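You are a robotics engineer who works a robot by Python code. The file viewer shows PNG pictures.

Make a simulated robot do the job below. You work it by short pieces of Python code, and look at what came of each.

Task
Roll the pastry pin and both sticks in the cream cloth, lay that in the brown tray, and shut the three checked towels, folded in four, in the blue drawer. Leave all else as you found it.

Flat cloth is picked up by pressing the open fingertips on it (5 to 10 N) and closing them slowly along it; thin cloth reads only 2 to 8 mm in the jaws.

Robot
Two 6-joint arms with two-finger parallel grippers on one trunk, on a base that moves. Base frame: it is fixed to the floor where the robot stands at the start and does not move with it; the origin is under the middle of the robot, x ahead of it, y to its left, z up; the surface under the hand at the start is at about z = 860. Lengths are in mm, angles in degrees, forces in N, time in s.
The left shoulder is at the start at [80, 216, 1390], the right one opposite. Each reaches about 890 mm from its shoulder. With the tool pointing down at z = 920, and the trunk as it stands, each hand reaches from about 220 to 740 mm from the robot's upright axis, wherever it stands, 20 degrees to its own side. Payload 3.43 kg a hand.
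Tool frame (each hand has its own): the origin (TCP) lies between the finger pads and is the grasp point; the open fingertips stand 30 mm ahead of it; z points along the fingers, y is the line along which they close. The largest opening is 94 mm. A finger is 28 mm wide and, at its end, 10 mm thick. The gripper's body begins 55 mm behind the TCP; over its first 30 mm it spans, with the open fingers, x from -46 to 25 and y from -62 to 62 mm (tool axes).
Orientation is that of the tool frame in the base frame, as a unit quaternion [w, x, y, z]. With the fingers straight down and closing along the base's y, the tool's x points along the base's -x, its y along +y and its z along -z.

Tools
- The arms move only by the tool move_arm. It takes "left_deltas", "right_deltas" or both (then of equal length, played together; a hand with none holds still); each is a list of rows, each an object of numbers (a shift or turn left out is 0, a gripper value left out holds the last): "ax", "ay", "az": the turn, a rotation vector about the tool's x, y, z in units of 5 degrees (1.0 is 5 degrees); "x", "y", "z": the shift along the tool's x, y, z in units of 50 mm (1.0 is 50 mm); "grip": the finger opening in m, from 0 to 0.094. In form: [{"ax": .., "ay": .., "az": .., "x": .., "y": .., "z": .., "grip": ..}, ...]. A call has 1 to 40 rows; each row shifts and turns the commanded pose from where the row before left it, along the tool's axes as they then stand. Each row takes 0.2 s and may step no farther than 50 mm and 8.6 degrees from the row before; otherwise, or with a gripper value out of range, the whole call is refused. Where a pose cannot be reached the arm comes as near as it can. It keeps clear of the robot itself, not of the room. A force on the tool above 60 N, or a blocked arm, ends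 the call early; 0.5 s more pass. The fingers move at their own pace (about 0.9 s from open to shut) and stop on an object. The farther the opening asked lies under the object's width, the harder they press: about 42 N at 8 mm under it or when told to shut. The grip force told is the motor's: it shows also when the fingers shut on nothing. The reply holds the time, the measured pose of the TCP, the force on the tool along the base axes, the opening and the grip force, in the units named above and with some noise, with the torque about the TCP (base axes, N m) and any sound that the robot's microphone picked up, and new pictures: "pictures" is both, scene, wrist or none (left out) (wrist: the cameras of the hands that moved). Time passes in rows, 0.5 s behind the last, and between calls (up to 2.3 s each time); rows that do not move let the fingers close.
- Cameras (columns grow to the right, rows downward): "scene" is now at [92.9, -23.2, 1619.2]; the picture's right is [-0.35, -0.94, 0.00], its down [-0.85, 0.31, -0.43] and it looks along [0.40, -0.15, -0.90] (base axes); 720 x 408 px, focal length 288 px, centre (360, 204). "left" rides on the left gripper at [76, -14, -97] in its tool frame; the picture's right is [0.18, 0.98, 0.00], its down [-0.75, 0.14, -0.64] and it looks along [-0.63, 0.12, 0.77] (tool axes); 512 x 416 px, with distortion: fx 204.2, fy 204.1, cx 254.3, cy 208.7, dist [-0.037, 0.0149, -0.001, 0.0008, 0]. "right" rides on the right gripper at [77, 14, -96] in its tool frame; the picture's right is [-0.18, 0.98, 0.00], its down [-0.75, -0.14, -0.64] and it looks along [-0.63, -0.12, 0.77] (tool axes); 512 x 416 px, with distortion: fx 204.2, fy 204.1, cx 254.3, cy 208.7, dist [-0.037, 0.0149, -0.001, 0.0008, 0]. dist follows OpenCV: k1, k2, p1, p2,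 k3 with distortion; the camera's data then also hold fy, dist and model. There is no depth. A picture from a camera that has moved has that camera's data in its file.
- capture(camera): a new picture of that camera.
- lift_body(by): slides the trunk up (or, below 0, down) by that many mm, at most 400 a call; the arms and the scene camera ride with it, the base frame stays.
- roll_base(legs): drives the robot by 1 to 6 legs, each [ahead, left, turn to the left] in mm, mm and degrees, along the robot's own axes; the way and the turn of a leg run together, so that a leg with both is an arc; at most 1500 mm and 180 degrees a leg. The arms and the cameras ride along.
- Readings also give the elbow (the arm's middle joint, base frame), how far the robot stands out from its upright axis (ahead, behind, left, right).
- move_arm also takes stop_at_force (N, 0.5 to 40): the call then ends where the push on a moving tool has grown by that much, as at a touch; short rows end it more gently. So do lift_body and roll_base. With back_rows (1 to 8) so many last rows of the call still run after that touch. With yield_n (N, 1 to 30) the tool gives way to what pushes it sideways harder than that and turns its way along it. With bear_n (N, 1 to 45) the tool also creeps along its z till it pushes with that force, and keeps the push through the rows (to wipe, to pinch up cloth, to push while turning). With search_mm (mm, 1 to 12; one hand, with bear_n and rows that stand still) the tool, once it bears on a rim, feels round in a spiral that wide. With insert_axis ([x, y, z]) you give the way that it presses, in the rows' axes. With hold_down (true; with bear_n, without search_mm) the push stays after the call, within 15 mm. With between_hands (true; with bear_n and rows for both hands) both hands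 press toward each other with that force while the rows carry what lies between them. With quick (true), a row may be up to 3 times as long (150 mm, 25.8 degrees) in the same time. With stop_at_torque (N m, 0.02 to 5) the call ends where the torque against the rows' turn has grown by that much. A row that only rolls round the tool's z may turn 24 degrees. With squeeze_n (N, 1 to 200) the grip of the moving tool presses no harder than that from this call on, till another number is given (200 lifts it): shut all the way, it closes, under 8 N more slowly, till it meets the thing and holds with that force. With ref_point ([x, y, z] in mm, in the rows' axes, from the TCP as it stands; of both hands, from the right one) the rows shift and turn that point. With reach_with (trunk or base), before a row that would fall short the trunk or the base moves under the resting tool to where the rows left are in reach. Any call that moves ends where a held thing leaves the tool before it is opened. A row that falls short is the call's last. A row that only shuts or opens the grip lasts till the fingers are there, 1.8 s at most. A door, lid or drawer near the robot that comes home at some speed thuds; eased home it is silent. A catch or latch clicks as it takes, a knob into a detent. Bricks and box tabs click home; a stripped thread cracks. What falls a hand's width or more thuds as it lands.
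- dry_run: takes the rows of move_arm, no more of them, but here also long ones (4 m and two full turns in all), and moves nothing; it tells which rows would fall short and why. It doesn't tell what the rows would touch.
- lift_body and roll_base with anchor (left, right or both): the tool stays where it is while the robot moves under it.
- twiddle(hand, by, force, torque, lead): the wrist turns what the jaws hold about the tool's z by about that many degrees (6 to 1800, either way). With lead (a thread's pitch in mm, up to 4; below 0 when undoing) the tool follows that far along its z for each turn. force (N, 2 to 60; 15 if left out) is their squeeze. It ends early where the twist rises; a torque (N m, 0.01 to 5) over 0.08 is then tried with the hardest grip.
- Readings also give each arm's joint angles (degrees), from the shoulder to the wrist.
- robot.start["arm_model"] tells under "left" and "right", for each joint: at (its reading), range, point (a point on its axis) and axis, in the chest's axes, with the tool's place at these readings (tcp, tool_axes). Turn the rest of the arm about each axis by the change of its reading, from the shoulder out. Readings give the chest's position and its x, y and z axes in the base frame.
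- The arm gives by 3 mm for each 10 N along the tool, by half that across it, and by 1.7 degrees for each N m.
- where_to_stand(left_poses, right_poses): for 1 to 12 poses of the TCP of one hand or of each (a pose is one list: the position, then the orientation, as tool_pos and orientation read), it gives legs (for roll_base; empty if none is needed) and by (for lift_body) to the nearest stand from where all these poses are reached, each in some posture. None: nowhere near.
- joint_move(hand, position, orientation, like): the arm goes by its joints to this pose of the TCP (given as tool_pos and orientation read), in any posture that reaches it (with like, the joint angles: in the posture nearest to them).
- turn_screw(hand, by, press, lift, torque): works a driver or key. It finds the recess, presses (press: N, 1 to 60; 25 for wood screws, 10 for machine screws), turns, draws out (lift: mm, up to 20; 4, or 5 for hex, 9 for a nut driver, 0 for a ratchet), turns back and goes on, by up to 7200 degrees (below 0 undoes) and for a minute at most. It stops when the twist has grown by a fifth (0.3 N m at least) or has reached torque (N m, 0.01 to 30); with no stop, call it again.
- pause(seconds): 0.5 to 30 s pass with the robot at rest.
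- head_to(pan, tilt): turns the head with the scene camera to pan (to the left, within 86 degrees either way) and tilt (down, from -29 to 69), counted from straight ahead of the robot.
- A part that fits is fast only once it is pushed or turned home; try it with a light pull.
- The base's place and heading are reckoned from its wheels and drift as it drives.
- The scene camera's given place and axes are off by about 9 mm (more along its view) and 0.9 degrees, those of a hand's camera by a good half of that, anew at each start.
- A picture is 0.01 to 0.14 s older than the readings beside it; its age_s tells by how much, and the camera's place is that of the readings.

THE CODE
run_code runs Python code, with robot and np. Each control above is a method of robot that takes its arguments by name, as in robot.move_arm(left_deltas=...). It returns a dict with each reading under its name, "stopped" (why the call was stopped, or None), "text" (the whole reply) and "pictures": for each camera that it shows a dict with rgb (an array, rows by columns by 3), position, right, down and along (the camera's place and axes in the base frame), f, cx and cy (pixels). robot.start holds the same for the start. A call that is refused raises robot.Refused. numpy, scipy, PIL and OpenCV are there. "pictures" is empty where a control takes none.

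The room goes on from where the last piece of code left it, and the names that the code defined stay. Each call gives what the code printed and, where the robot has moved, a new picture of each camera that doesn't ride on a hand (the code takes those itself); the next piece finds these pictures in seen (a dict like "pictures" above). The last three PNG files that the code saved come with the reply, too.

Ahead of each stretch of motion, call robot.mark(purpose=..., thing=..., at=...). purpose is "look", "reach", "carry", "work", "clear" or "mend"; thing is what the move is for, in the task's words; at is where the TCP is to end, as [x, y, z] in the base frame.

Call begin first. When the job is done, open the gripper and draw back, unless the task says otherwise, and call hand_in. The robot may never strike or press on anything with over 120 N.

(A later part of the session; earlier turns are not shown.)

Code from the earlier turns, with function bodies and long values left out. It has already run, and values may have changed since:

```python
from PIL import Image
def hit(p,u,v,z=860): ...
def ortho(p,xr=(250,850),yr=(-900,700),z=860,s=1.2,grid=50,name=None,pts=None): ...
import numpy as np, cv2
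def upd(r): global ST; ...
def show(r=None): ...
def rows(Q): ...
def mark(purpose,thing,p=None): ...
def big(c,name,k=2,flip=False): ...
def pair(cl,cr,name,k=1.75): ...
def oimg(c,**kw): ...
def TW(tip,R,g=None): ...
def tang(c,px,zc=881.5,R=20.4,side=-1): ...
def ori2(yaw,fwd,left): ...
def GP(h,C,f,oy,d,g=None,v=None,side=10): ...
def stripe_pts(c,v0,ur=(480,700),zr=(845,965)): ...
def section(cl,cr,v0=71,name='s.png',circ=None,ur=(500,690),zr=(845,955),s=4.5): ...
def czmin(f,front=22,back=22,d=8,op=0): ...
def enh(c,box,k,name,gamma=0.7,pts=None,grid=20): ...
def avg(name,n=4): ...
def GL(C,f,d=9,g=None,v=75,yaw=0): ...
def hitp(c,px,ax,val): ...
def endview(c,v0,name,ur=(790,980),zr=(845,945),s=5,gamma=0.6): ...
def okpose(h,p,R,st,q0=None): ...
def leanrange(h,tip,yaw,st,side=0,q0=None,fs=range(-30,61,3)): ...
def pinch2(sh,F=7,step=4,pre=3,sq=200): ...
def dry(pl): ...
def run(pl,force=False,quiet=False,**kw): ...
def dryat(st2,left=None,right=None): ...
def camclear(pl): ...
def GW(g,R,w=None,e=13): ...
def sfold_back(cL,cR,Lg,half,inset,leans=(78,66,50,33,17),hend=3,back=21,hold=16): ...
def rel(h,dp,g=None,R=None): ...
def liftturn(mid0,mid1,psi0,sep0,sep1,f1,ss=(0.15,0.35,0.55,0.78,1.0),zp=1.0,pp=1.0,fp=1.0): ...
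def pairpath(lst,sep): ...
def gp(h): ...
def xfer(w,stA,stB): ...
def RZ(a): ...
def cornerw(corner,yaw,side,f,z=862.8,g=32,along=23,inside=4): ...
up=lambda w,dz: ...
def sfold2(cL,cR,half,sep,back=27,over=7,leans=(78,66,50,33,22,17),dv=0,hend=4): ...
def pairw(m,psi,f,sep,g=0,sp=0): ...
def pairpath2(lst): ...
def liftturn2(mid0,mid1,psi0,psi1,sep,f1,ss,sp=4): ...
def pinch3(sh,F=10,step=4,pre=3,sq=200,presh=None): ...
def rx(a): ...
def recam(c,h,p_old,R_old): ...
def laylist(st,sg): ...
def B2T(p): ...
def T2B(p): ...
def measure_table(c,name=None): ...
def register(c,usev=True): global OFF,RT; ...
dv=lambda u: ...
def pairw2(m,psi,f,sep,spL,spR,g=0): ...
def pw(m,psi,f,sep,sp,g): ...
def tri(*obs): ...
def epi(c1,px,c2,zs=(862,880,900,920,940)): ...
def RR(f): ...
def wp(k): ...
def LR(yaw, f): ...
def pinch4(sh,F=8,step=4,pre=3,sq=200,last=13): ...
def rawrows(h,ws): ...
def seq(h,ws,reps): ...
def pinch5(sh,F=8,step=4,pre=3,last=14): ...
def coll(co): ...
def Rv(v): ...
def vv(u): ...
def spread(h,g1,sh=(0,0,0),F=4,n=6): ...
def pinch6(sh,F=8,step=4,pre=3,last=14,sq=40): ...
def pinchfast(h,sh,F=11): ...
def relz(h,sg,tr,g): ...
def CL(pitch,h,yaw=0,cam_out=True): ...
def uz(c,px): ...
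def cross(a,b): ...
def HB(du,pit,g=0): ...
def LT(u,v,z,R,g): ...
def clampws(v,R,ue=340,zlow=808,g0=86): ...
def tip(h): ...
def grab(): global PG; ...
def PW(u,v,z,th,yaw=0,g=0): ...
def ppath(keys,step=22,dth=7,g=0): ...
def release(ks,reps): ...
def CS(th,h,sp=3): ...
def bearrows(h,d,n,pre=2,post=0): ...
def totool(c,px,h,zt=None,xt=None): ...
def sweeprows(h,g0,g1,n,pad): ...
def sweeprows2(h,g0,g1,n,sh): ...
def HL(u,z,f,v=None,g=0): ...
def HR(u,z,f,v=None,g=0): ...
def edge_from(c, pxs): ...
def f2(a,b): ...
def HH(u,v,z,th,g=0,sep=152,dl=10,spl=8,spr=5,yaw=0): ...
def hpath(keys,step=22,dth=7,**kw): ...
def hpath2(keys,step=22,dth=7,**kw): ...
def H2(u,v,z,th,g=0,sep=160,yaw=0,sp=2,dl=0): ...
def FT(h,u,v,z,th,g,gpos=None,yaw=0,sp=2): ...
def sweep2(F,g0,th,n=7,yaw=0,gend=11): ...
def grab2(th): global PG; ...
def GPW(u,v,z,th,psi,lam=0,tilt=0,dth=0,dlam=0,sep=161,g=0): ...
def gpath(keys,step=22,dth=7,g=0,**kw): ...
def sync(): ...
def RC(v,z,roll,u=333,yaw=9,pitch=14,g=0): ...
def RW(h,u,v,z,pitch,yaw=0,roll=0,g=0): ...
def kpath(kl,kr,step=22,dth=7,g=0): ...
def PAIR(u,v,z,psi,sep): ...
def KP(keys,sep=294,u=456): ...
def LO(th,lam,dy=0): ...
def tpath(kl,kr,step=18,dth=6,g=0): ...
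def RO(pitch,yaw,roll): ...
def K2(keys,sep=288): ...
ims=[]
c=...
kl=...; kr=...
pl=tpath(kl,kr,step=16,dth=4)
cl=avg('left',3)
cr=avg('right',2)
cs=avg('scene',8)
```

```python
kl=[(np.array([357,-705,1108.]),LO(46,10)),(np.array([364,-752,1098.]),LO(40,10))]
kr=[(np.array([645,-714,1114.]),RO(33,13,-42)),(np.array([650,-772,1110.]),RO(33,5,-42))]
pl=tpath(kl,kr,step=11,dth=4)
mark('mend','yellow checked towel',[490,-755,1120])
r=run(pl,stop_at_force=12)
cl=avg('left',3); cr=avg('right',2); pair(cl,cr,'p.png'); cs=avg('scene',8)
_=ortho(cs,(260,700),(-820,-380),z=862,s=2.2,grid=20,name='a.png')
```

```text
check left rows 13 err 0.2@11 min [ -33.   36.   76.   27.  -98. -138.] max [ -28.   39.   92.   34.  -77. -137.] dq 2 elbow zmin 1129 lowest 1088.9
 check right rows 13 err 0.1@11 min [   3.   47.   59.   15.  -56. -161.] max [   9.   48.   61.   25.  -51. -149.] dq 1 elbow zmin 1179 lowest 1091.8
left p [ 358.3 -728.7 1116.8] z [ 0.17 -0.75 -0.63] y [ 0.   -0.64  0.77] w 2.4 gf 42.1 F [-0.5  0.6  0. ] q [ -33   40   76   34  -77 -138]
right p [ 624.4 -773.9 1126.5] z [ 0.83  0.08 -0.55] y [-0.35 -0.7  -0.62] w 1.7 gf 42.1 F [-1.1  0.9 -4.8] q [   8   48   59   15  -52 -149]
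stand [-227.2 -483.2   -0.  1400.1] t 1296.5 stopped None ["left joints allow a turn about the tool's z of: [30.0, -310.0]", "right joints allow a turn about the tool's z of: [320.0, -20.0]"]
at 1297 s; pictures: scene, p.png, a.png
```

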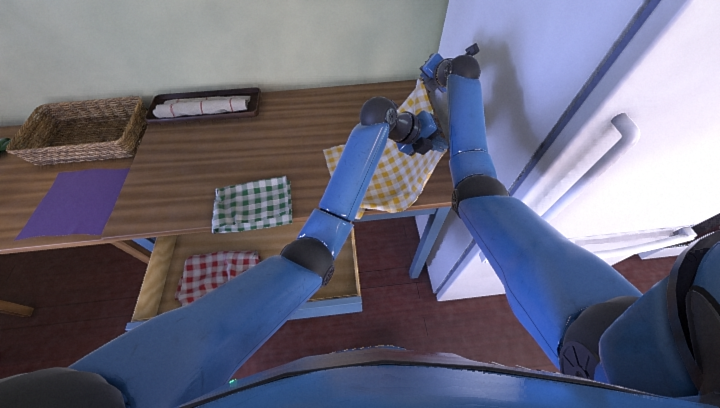

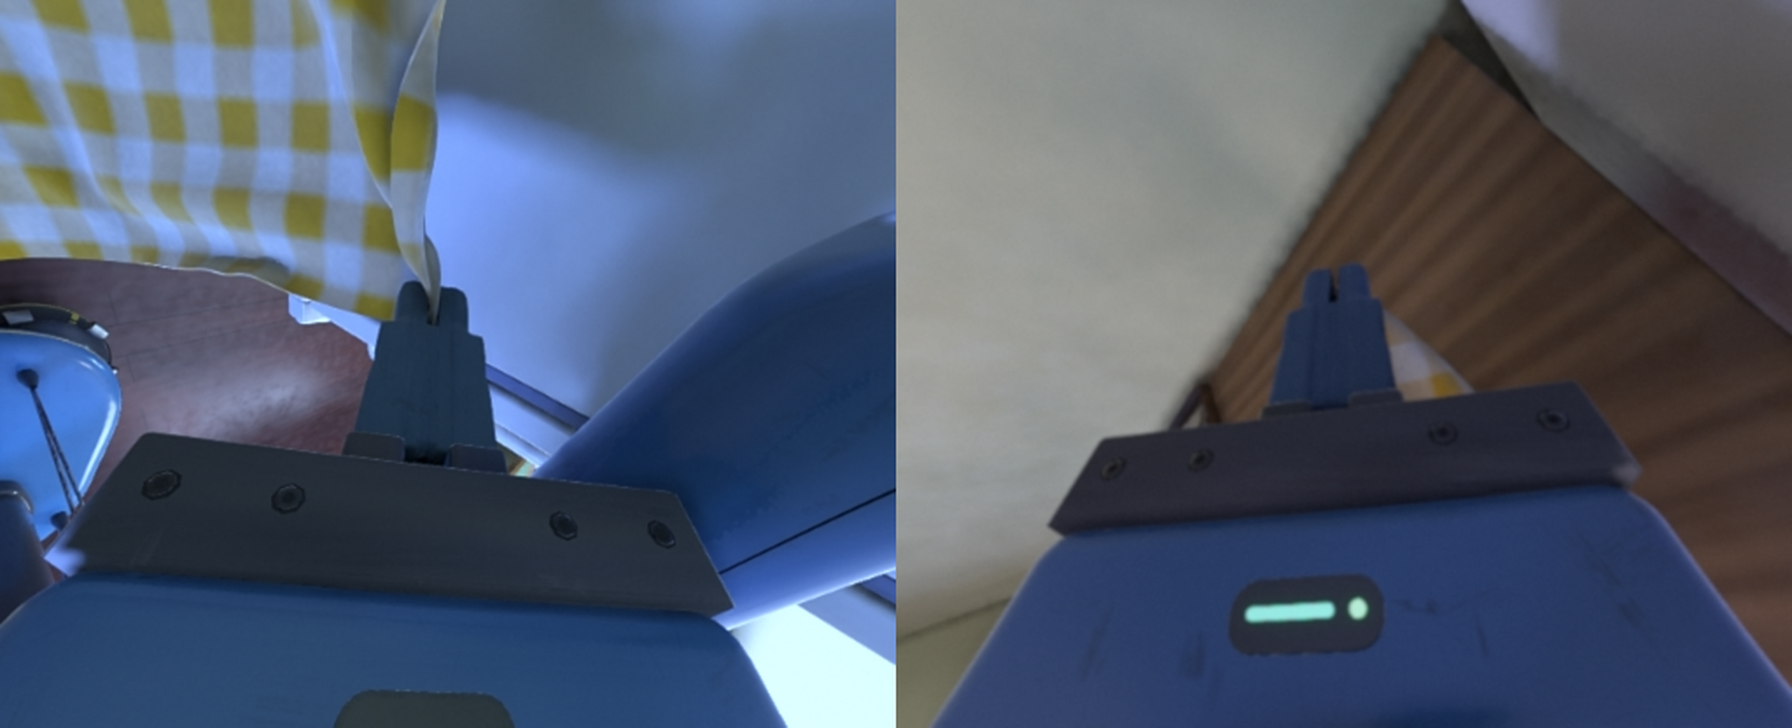

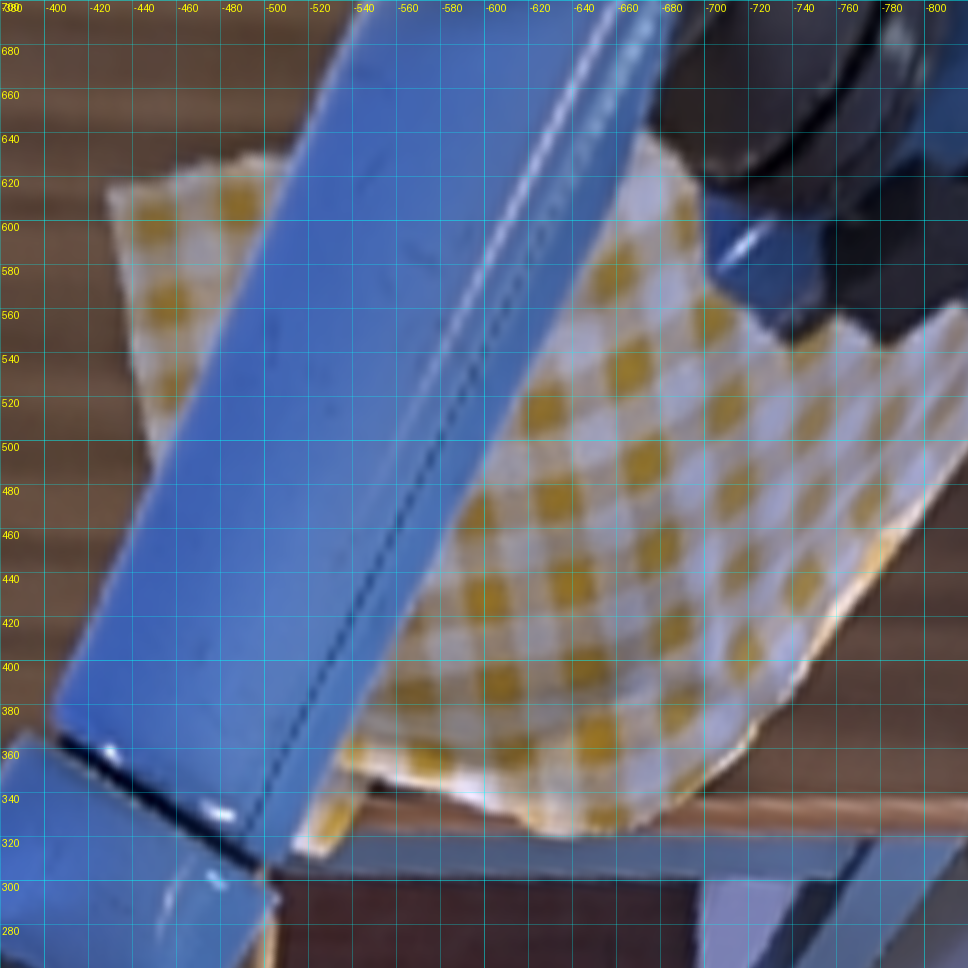

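```python
kl,kr=K2([(352,-690,1180,(36,9),(31,14,-43)),(340,-610,1275,(24,8),(28,22,-45)),(334,-545,1355,(14,7),(25,27,-45)),(332,-498,1364,(12,7),(24,29,-45))],sep=293)
pl=tpath(kl,kr,step=16)
d=robot.dry_run(**{h+'_deltas':rows(Q) for h,Q in pl.items()}); print(d['text'][:500])
mark('mend','yellow checked towel',[460,-498,1375])
r=run(pl)
upd(robot.pause(seconds=2.0)); show()
cl=avg('left',2); cr=avg('right',1); cs=avg('scene',2); pair(cl,cr,'p.png'); _=enh(cs,(250,30,470,250),4,'c.png',0.9)
```

```text
every row is in reach
 check left rows 26 err 0.2@2 min [ -33.   38.   76.   34.  -97. -138.] max [  -0.   41.  110.   78.  -77. -120.] dq 3 elbow zmin 1136 lowest 1088.7
 check right rows 26 err 0.2@24 min [  -9.   48.   59.   15.  -72. -153.] max [   9.   62.   74.   20.  -51. -149.] dq 1 elbow zmin 1183 lowest 1092.2
left p [ 330.  -469.8 1371.3] z [ 0.12 -0.97 -0.21] y [ 0.01 -0.21  0.98] w 2.4 gf 42.3 F [ 1.8 -1.9 -2.3] q [   0   42  110   78  -97 -120]
right p [ 602.2 -511.  1376.4] z [ 0.8   0.44 -0.41] y [ 0.09 -0.76 -0.64] w 1.7 gf 42.2 F [-1.1 -2.4 -4.9] q [ -10   63   71   19  -70 -150]
stand [-226.8 -483.2   -0.  1400.1] t 1302.3 stopped None ["left joints allow a turn about the tool's z of: [50.0, -290.0]", "right joints allow a turn about the tool's z of: [320.0, -20.0]"]
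left p [ 329.9 -469.9 1371.3] z [ 0.12 -0.97 -0.21] y [ 0.01 -0.21  0.98] w 2.4 gf 42.4 F [ 2.  -2.  -2.2] q [   0   42  110   78  -97 -120]
right p [ 602.1 -511.3 1376.2] z [ 0.8   0.44 -0.41] y [ 0.09 -0.76 -0.64] w 1.7 gf 42.0 F [-1.  -2.5 -4.8] q [ -10   63   71   19  -70 -150]
stand [-226.9 -483.1   -0.  1400.1] t 1304.3 stopped None []
at 1304 s; pictures: scene, p.png, c.png
```

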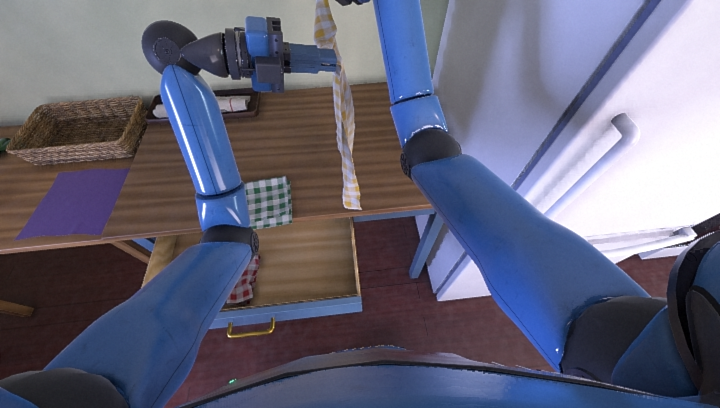

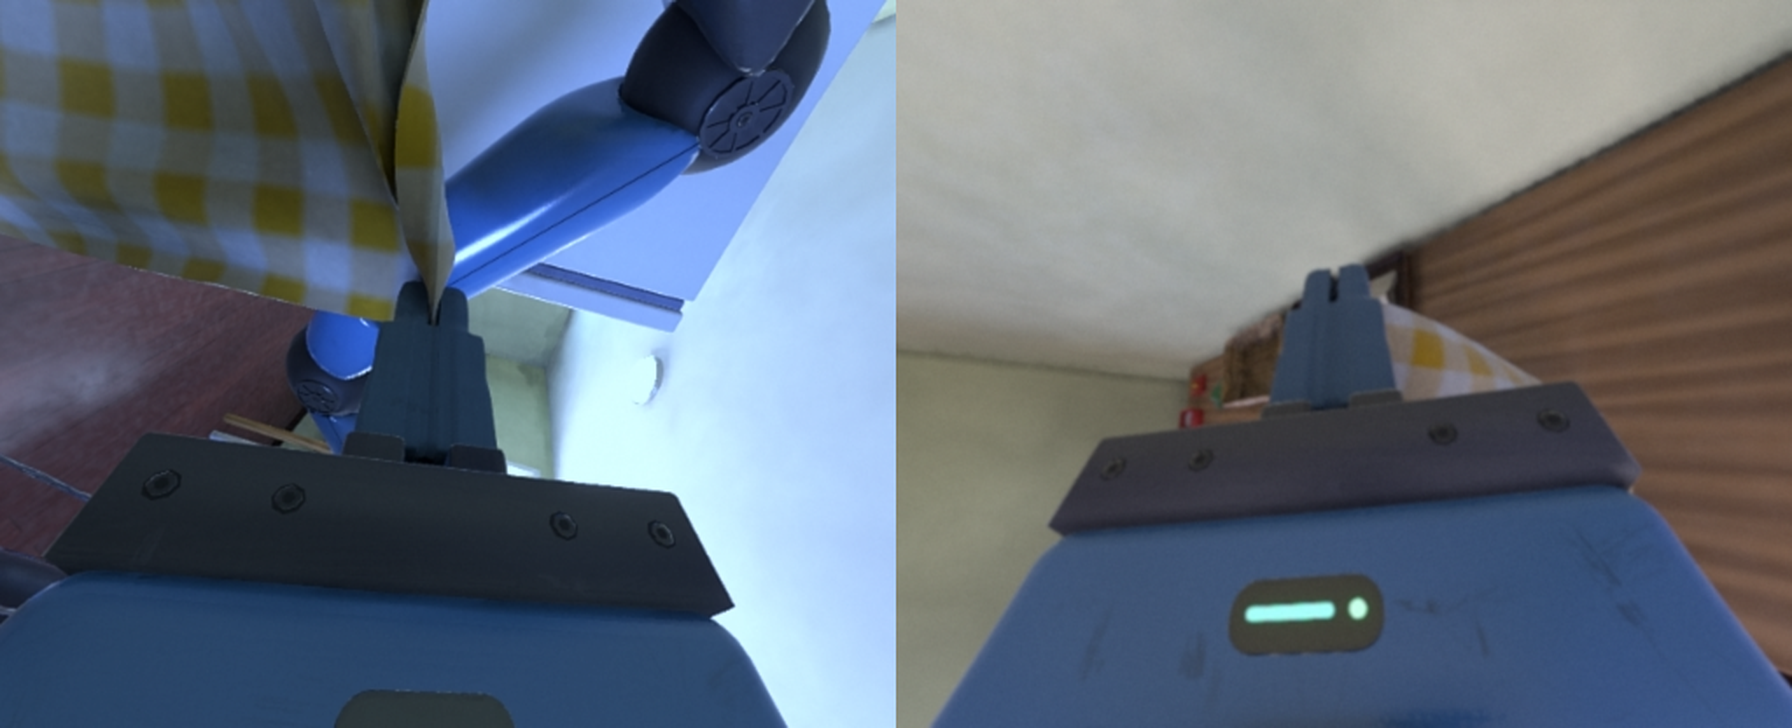

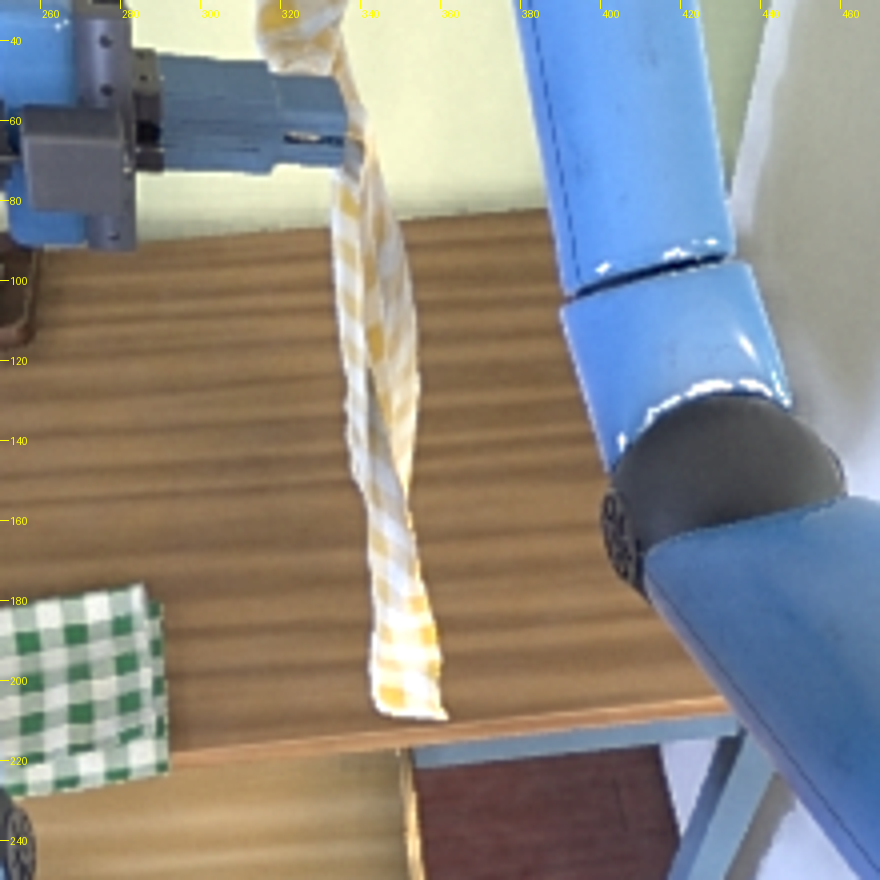

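```python
cs=avg('scene',4); big(cs,'s.png',2)
for p in ((437,301),(420,255),(500,294),(600,281)): print(p,hit(cs,*p,0).round())
for p in ((431,80),(462,200)): print(p,hit(cs,*p,860).round())
for z in (885,): print([hit(cs,*p,z).round().tolist() for p in ((361.5,209.5),(345,208.5),(342.5,200))])
print([l for l in ST['text'].split('\n') if 'stands' in l])
```

```text
(437, 301) [ 223. -934.    0.]
(420, 255) [ 500. -903.    0.]
(500, 294) [  217. -1292.     0.]
(600, 281) [  218. -1881.     0.]
(431, 80) [ 965. -919.  860.]
(462, 200) [ 340. -862.  860.]
[[331.0, -535.0, 885.0], [341.0, -485.0, 885.0], [373.0, -481.0, 885.0]]
['stands out: [860.0, 400.0, 350.0, 350.0]']
at 1304 s; pictures: s.png
```

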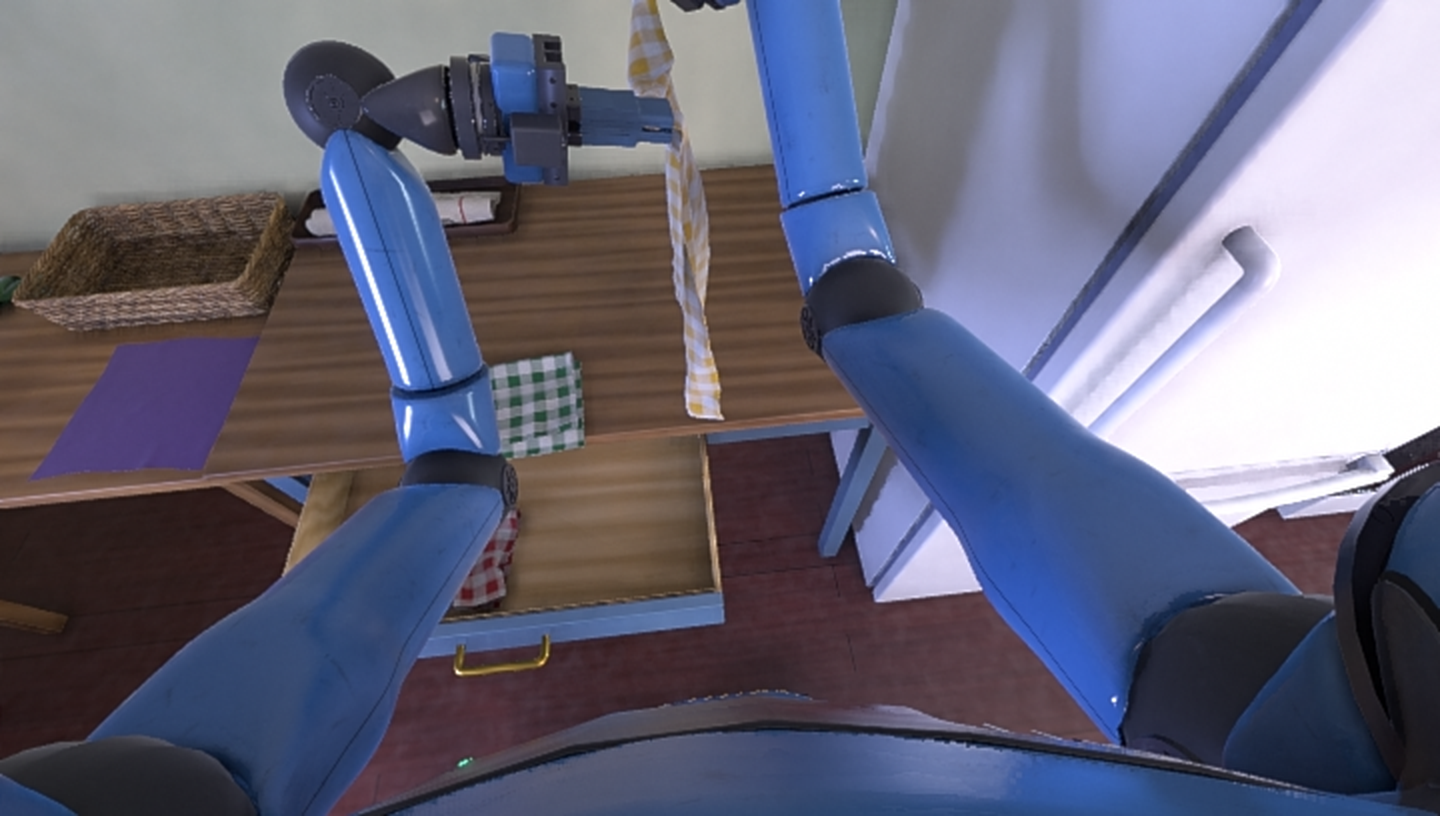

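```python
def K3(keys,sep=293):
    kl=[];kr=[]
    for u,v,z,dv,ol,orr in keys:
        kl.append((np.array([u,v,z],float),LO(*ol))); kr.append((np.array([u+np.sqrt(sep**2-dv**2),v+dv,z],float),RO(*orr)))
    return kl,kr
kl,kr=K3([(324,-440,1364,-12,(12,9),(24,31,-45)),(317,-392,1358,-24,(12,11),(24,32,-45))])
pl=tpath(kl,kr,step=9)
mark('mend','yellow checked towel',[445,-405,1370])
r=run(pl)
upd(robot.pause(seconds=1.0)); show()
cs=avg('scene',2); _=enh(cs,(230,100,400,250),5,'c.png',0.9,grid=10)
```

```text
check left rows 14 err 0.1@3 min [  -0.   38.  110.   78. -102. -120.] max [  14.   42.  115.   87.  -97. -119.] dq 1 elbow zmin 1140 lowest 1312.9
 check right rows 14 err 0.0@12 min [ -16.   62.   70.   15.  -70. -150.] max [  -9.   63.   72.   19.  -68. -147.] dq 1 elbow zmin 1266 lowest 1322.8
left p [ 310.7 -363.4 1363.7] z [ 0.19 -0.96 -0.2 ] y [-0.   -0.2   0.98] w 2.4 gf 41.9 F [ 0.8 -0.7 -1. ] q [  14   38  115   87 -101 -120]
right p [ 586.1 -430.3 1370.1] z [ 0.78  0.48 -0.41] y [ 0.13 -0.75 -0.65] w 1.7 gf 42.4 F [-1.  -0.4 -3.5] q [ -16   63   70   15  -68 -147]
stand [-226.9 -483.    -0.  1400.1] t 1307.4 stopped None ["left joints allow a turn about the tool's z of: [50.0, -290.0]", "right joints allow a turn about the tool's z of: [320.0, -20.0]"]
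left p [ 310.7 -363.5 1363.7] z [ 0.19 -0.96 -0.2 ] y [-0.   -0.2   0.98] w 2.4 gf 41.9 F [ 0.9 -0.5 -0.9] q [  14   38  115   87 -101 -120]
right p [ 586.1 -430.6 1370.3] z [ 0.78  0.48 -0.41] y [ 0.13 -0.75 -0.65] w 1.7 gf 41.6 F [-0.9 -0.3 -3.4] q [ -16   63   70   15  -68 -147]
stand [-226.9 -483.    -0.  1400.1] t 1308.4 stopped None []
at 1309 s; pictures: scene, c.png
```

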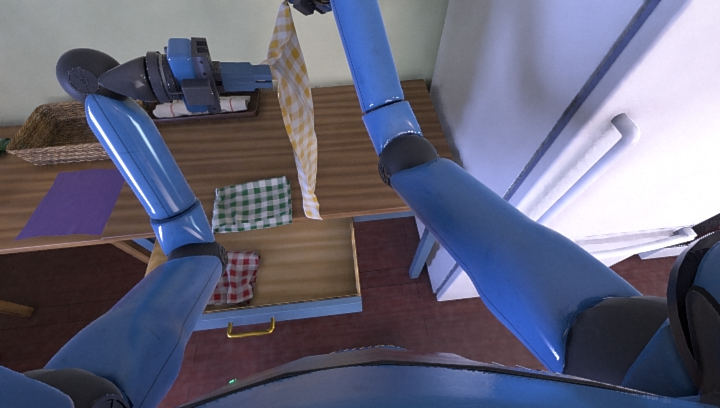

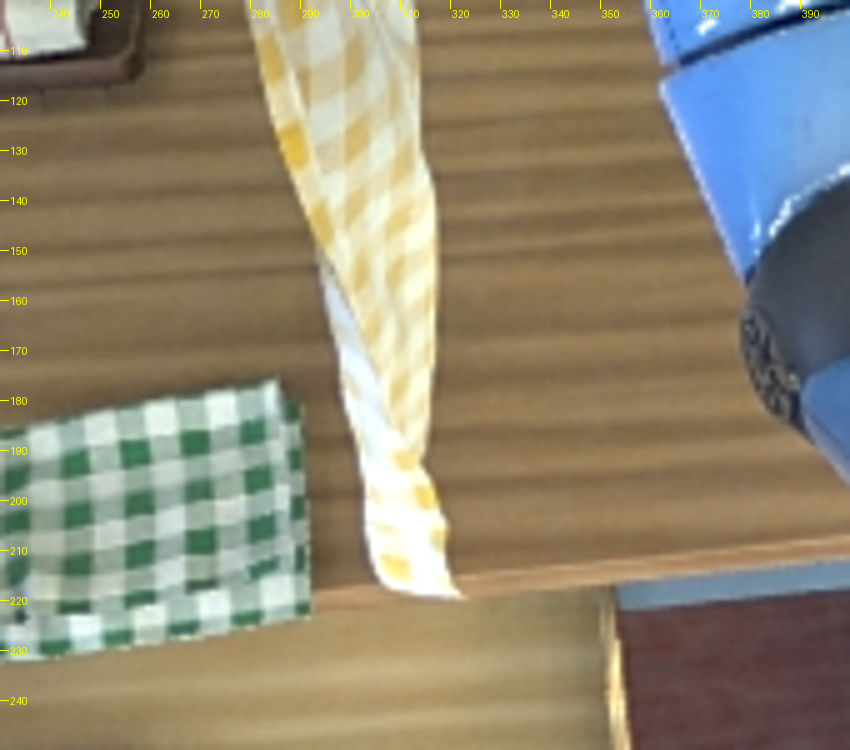

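```python
print([hit(cs,*p,880).round().tolist() for p in ((322.5,219.5),(306,217.5),(303,205))])
kl,kr=K3([(317,-404,1336,-24,(14,11),(24,31,-45)),(318,-428,1312,-24,(18,11),(25,30,-45)),(322,-476,1268,-24,(25,10),(27,27,-45)),(328,-548,1196,-24,(38,10),(30,23,-43)),(332,-628,1110,-24,(52,10),(33,20,-42))])
pl=tpath(kl,kr,step=15,dth=4)
mark('mend','yellow checked towel',[462,-635,1130])
r=run(pl)
cl=avg('left',3); cr=avg('right',2); pair(cl,cr,'p.png'); cs=avg('scene',8)
_=ortho(cs,(260,700),(-740,-300),z=862,s=2.2,grid=20,name='a.png')
_=ortho(cl,(240,500),(-740,-400),z=862,s=2.6,grid=20,name='b.png')
```

```text
[[314.0, -414.0, 880.0], [327.0, -365.0, 880.0], [373.0, -356.0, 880.0]]
 check left rows 25 err 0.2@24 min [ -26.   31.   98.   28. -106. -137.] max [  14.   38.  116.   87. -101. -120.] dq 3 elbow zmin 1110 lowest 1102.1
 check right rows 25 err 0.2@23 min [ -16.   43.   67.   15.  -68. -157.] max [   2.   63.   75.   22.  -57. -147.] dq 2 elbow zmin 1162 lowest 1091.8
left p [ 327.9 -610.  1133.6] z [ 0.18 -0.61 -0.77] y [-0.   -0.79  0.62] w 2.4 gf 42.5 F [-1.1  1.1 -0.1] q [ -26   32   98   28 -100 -138]
right p [ 599.9 -660.4 1125.2] z [ 0.78  0.29 -0.55] y [-0.15 -0.76 -0.63] w 1.7 gf 41.4 F [-0.1  1.  -3.3] q [   2   43   67   22  -58 -157]
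stand [-227.1 -483.2   -0.  1400.1] t 1314.2 stopped None ["left joints allow a turn about the tool's z of: [30.0, -310.0]", "right joints allow a turn about the tool's z of: [330.0, -10.0]"]
at 1314 s; pictures: scene, p.png, a.png, b.png
```

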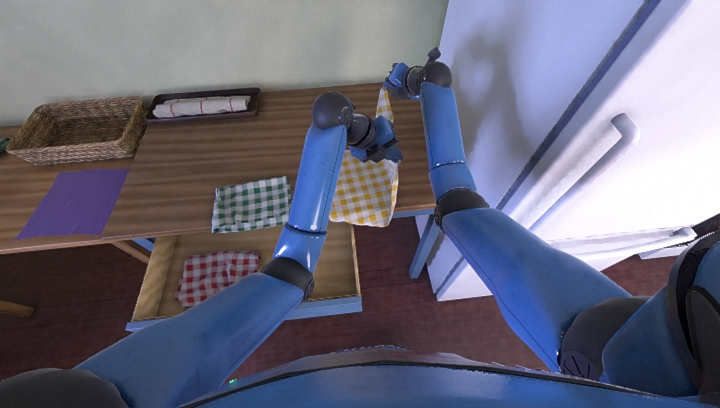

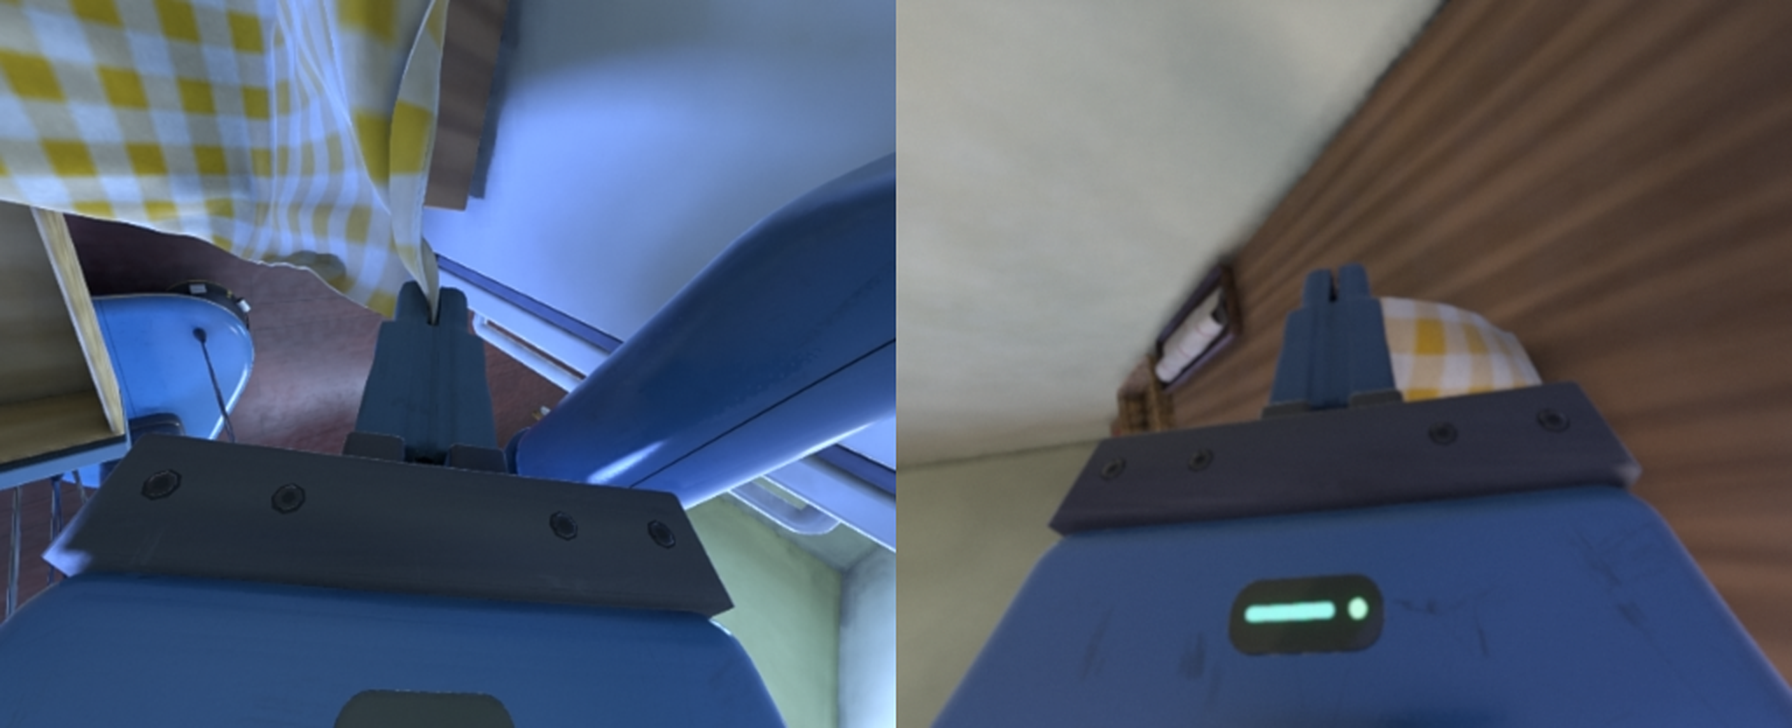

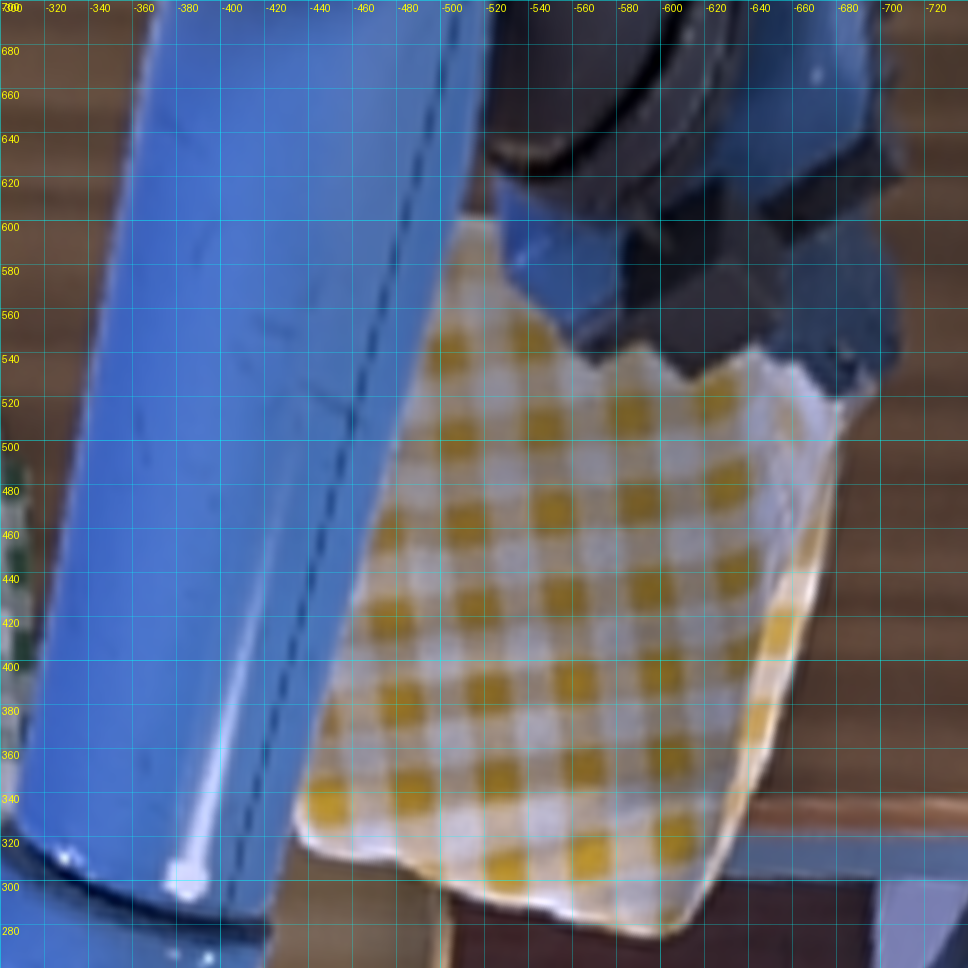

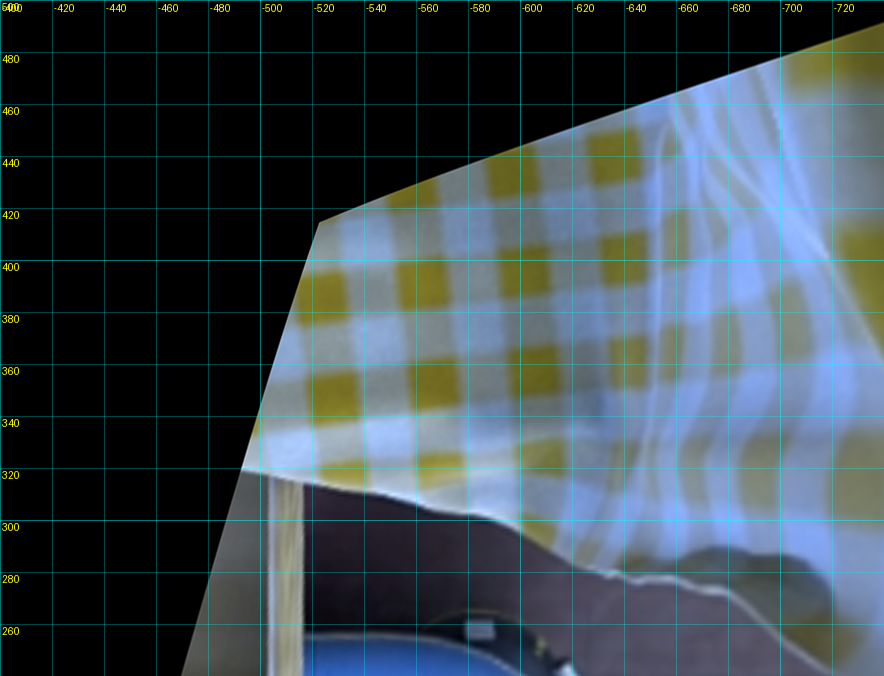

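```python
mark('work','yellow checked towel',[430,-455,920])
upd(robot.lift_body(by=-55)); sync()
def K4(keys):
    return [(np.array(k[0],float),LO(*k[1])) for k in keys],[(np.array(k[2],float),RO(*k[3])) for k in keys]
kl,kr=K4([((320,-590,1015),(56,10),(611,-590,1015),(34,23,-42)),((305,-540,958),(60,10),(595,-515,958),(36,25,-42)),((295,-497,912),(62,10),(584,-455,915),(38,27,-42))])
pl=tpath(kl,kr,step=15,dth=4)
r=run(pl)
cl=avg('left',3); cr=avg('right',2); pair(cl,cr,'p.png'); cs=avg('scene',8)
_=ortho(cs,(240,680),(-740,-300),z=862,s=2.2,grid=20,name='a.png')
_=ortho(cr,(440,680),(-600,-320),z=862,s=3,grid=20,name='b.png')
```

```text
check left rows 19 err 0.2@17 min [ -26.   14.   98.   23. -102. -153.] max [ -17.   32.  104.   29.  -98. -138.] dq 1 elbow zmin 1002 lowest 905.3
 check right rows 19 err 0.2@10 min [ -16.   40.   46.   14.  -58. -157.] max [   2.   43.   67.   23.  -38. -150.] dq 3 elbow zmin 1090 lowest 902.3
left p [ 288.4 -481.3  937.7] z [ 0.17 -0.46 -0.87] y [-0.   -0.88  0.47] w 2.4 gf 41.7 F [ 1.5 -1.8 -0.7] q [ -17   13  104   23  -98 -154]
right p [ 563.6 -466.2  931.3] z [ 0.7   0.36 -0.62] y [-0.1  -0.8  -0.59] w 1.7 gf 41.8 F [ 0.1 -0.2 -3.9] q [ -16   42   46   14  -38 -150]
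stand [-227.  -483.2   -0.  1345.4] t 1319.9 stopped None ["left joints allow a turn about the tool's z of: [10.0, -320.0]", "right joints allow a turn about the tool's z of: [320.0, -20.0]"]
at 1320 s; pictures: scene, p.png, a.png, b.png
```

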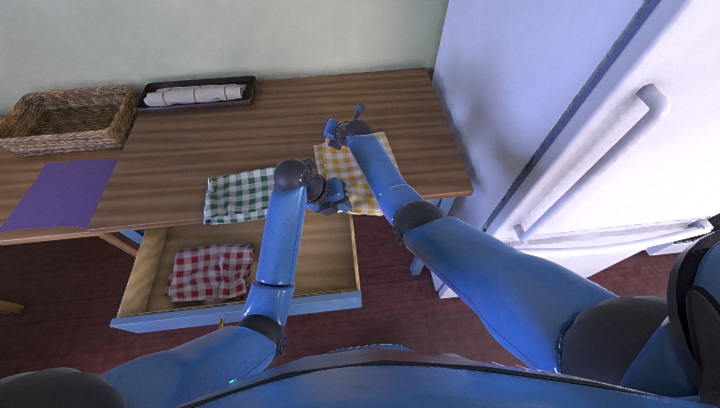

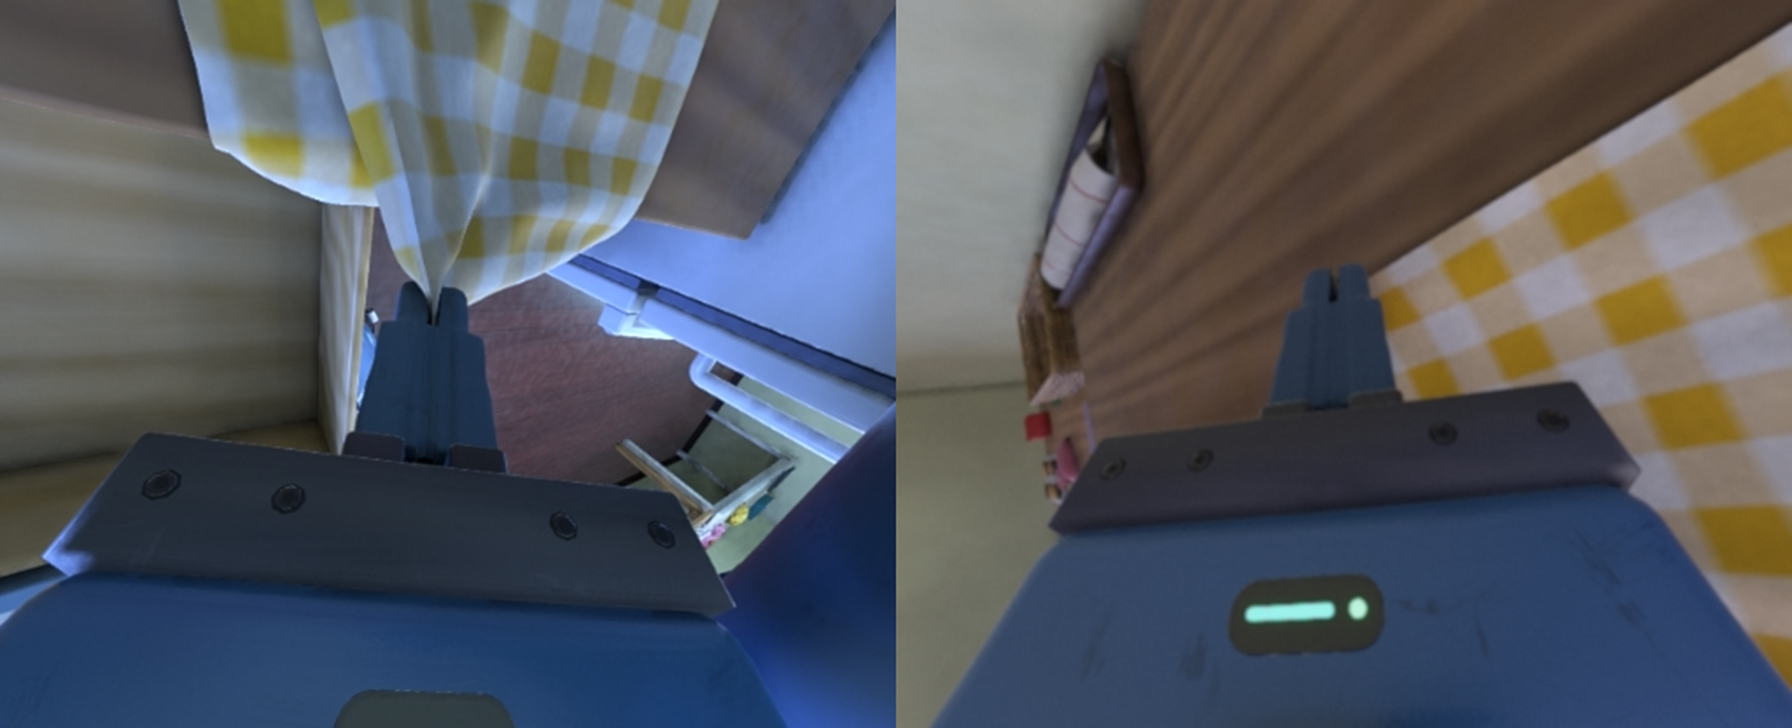

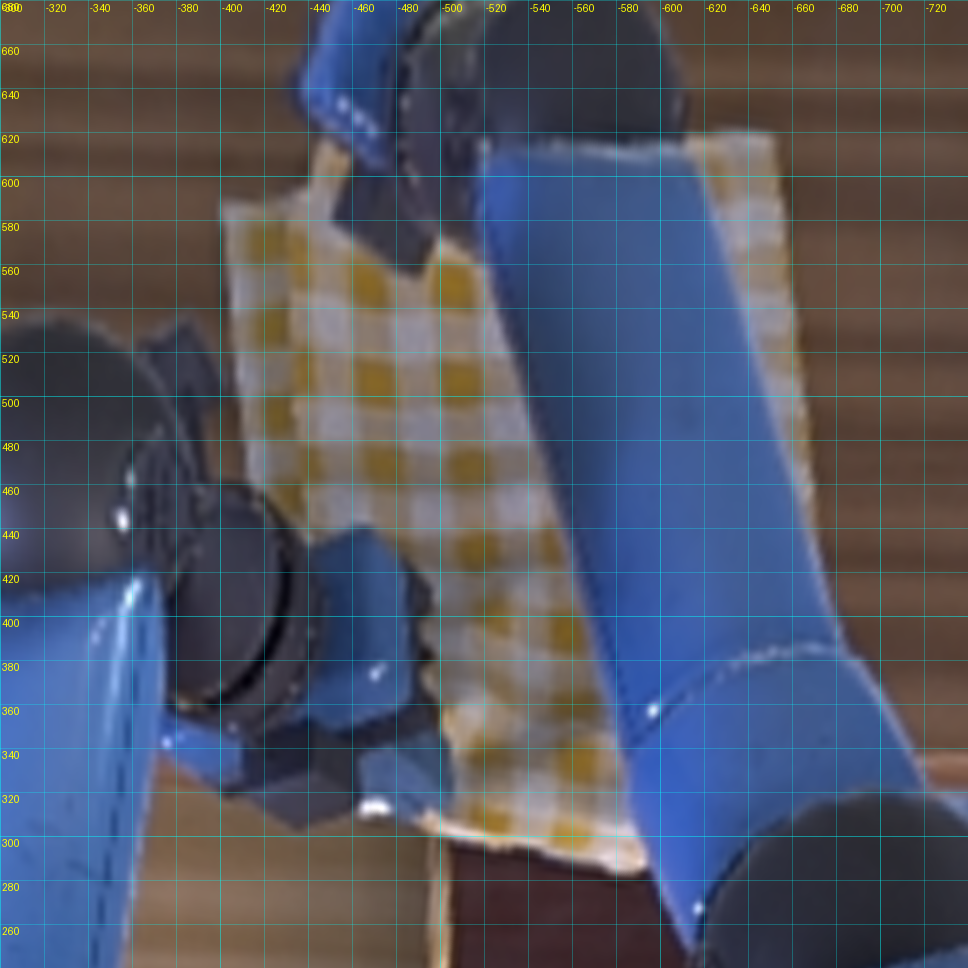

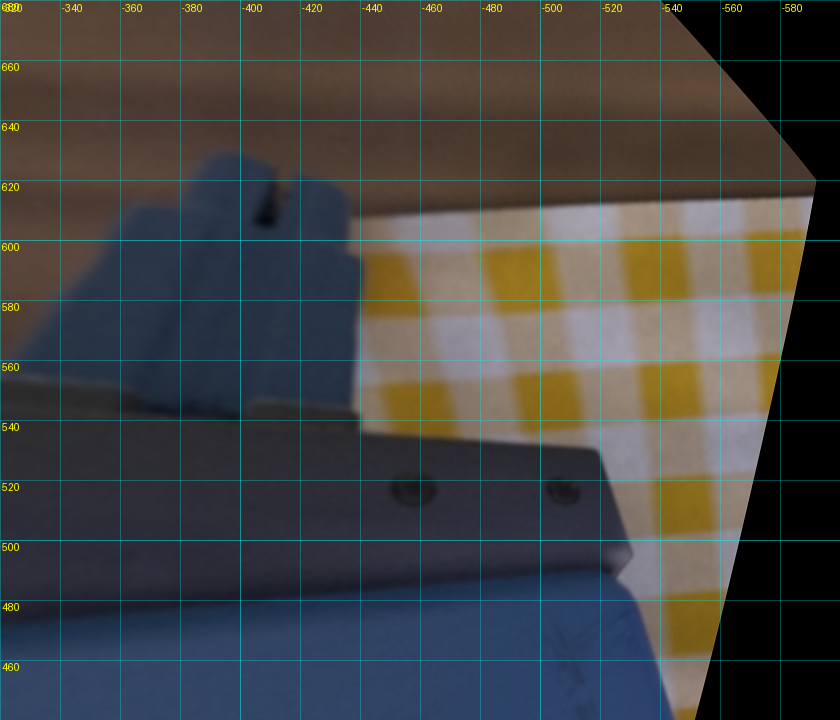

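```python
kl,kr=K4([((291,-470,888),(63,10),(581,-438,893),(38,27,-42)),((290,-458,876),(64,10),(580,-431,881),(38,27,-42))])
pl=tpath(kl,kr,step=9,dth=4)
r=run(pl,stop_at_force=10)
cl=avg('left',3); cr=avg('right',2); pair(cl,cr,'p.png'); cs=avg('scene',8)
_=ortho(cs,(240,680),(-740,-300),z=864,s=2.2,grid=20,name='a.png')
_=ortho(cl,(240,460),(-700,-380),z=864,s=3,grid=20,name='b.png')
```

```text
check left rows 8 err 0.1@3 min [ -17.   10.  103.   23.  -98. -159.] max [ -13.   13.  104.   24.  -96. -154.] dq 1 elbow zmin 995 lowest 869.6
 check right rows 8 err 0.2@4 min [ -18.   42.   34.   14.  -38. -151.] max [ -16.   46.   46.   15.  -29. -150.] dq 3 elbow zmin 1103 lowest 868.3
left p [ 284.4 -445.2  902.9] z [ 0.18 -0.43 -0.89] y [ 0.   -0.9   0.44] w 2.4 gf 42.0 F [ 0.1 -1.3  2.1] q [ -13   10  103   22  -96 -159]
right p [ 559.1 -441.8  900. ] z [ 0.7   0.36 -0.62] y [-0.1  -0.8  -0.59] w 1.7 gf 41.6 F [-1.1 -0.3 -2.2] q [ -18   46   34   15  -29 -150]
stand [-227.3 -483.2   -0.  1345.4] t 1323.0 stopped None ["left joints allow a turn about the tool's z of: [10.0, -330.0]", "right joints allow a turn about the tool's z of: [320.0, -20.0]"]
at 1323 s; pictures: scene, p.png, a.png, b.png
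```

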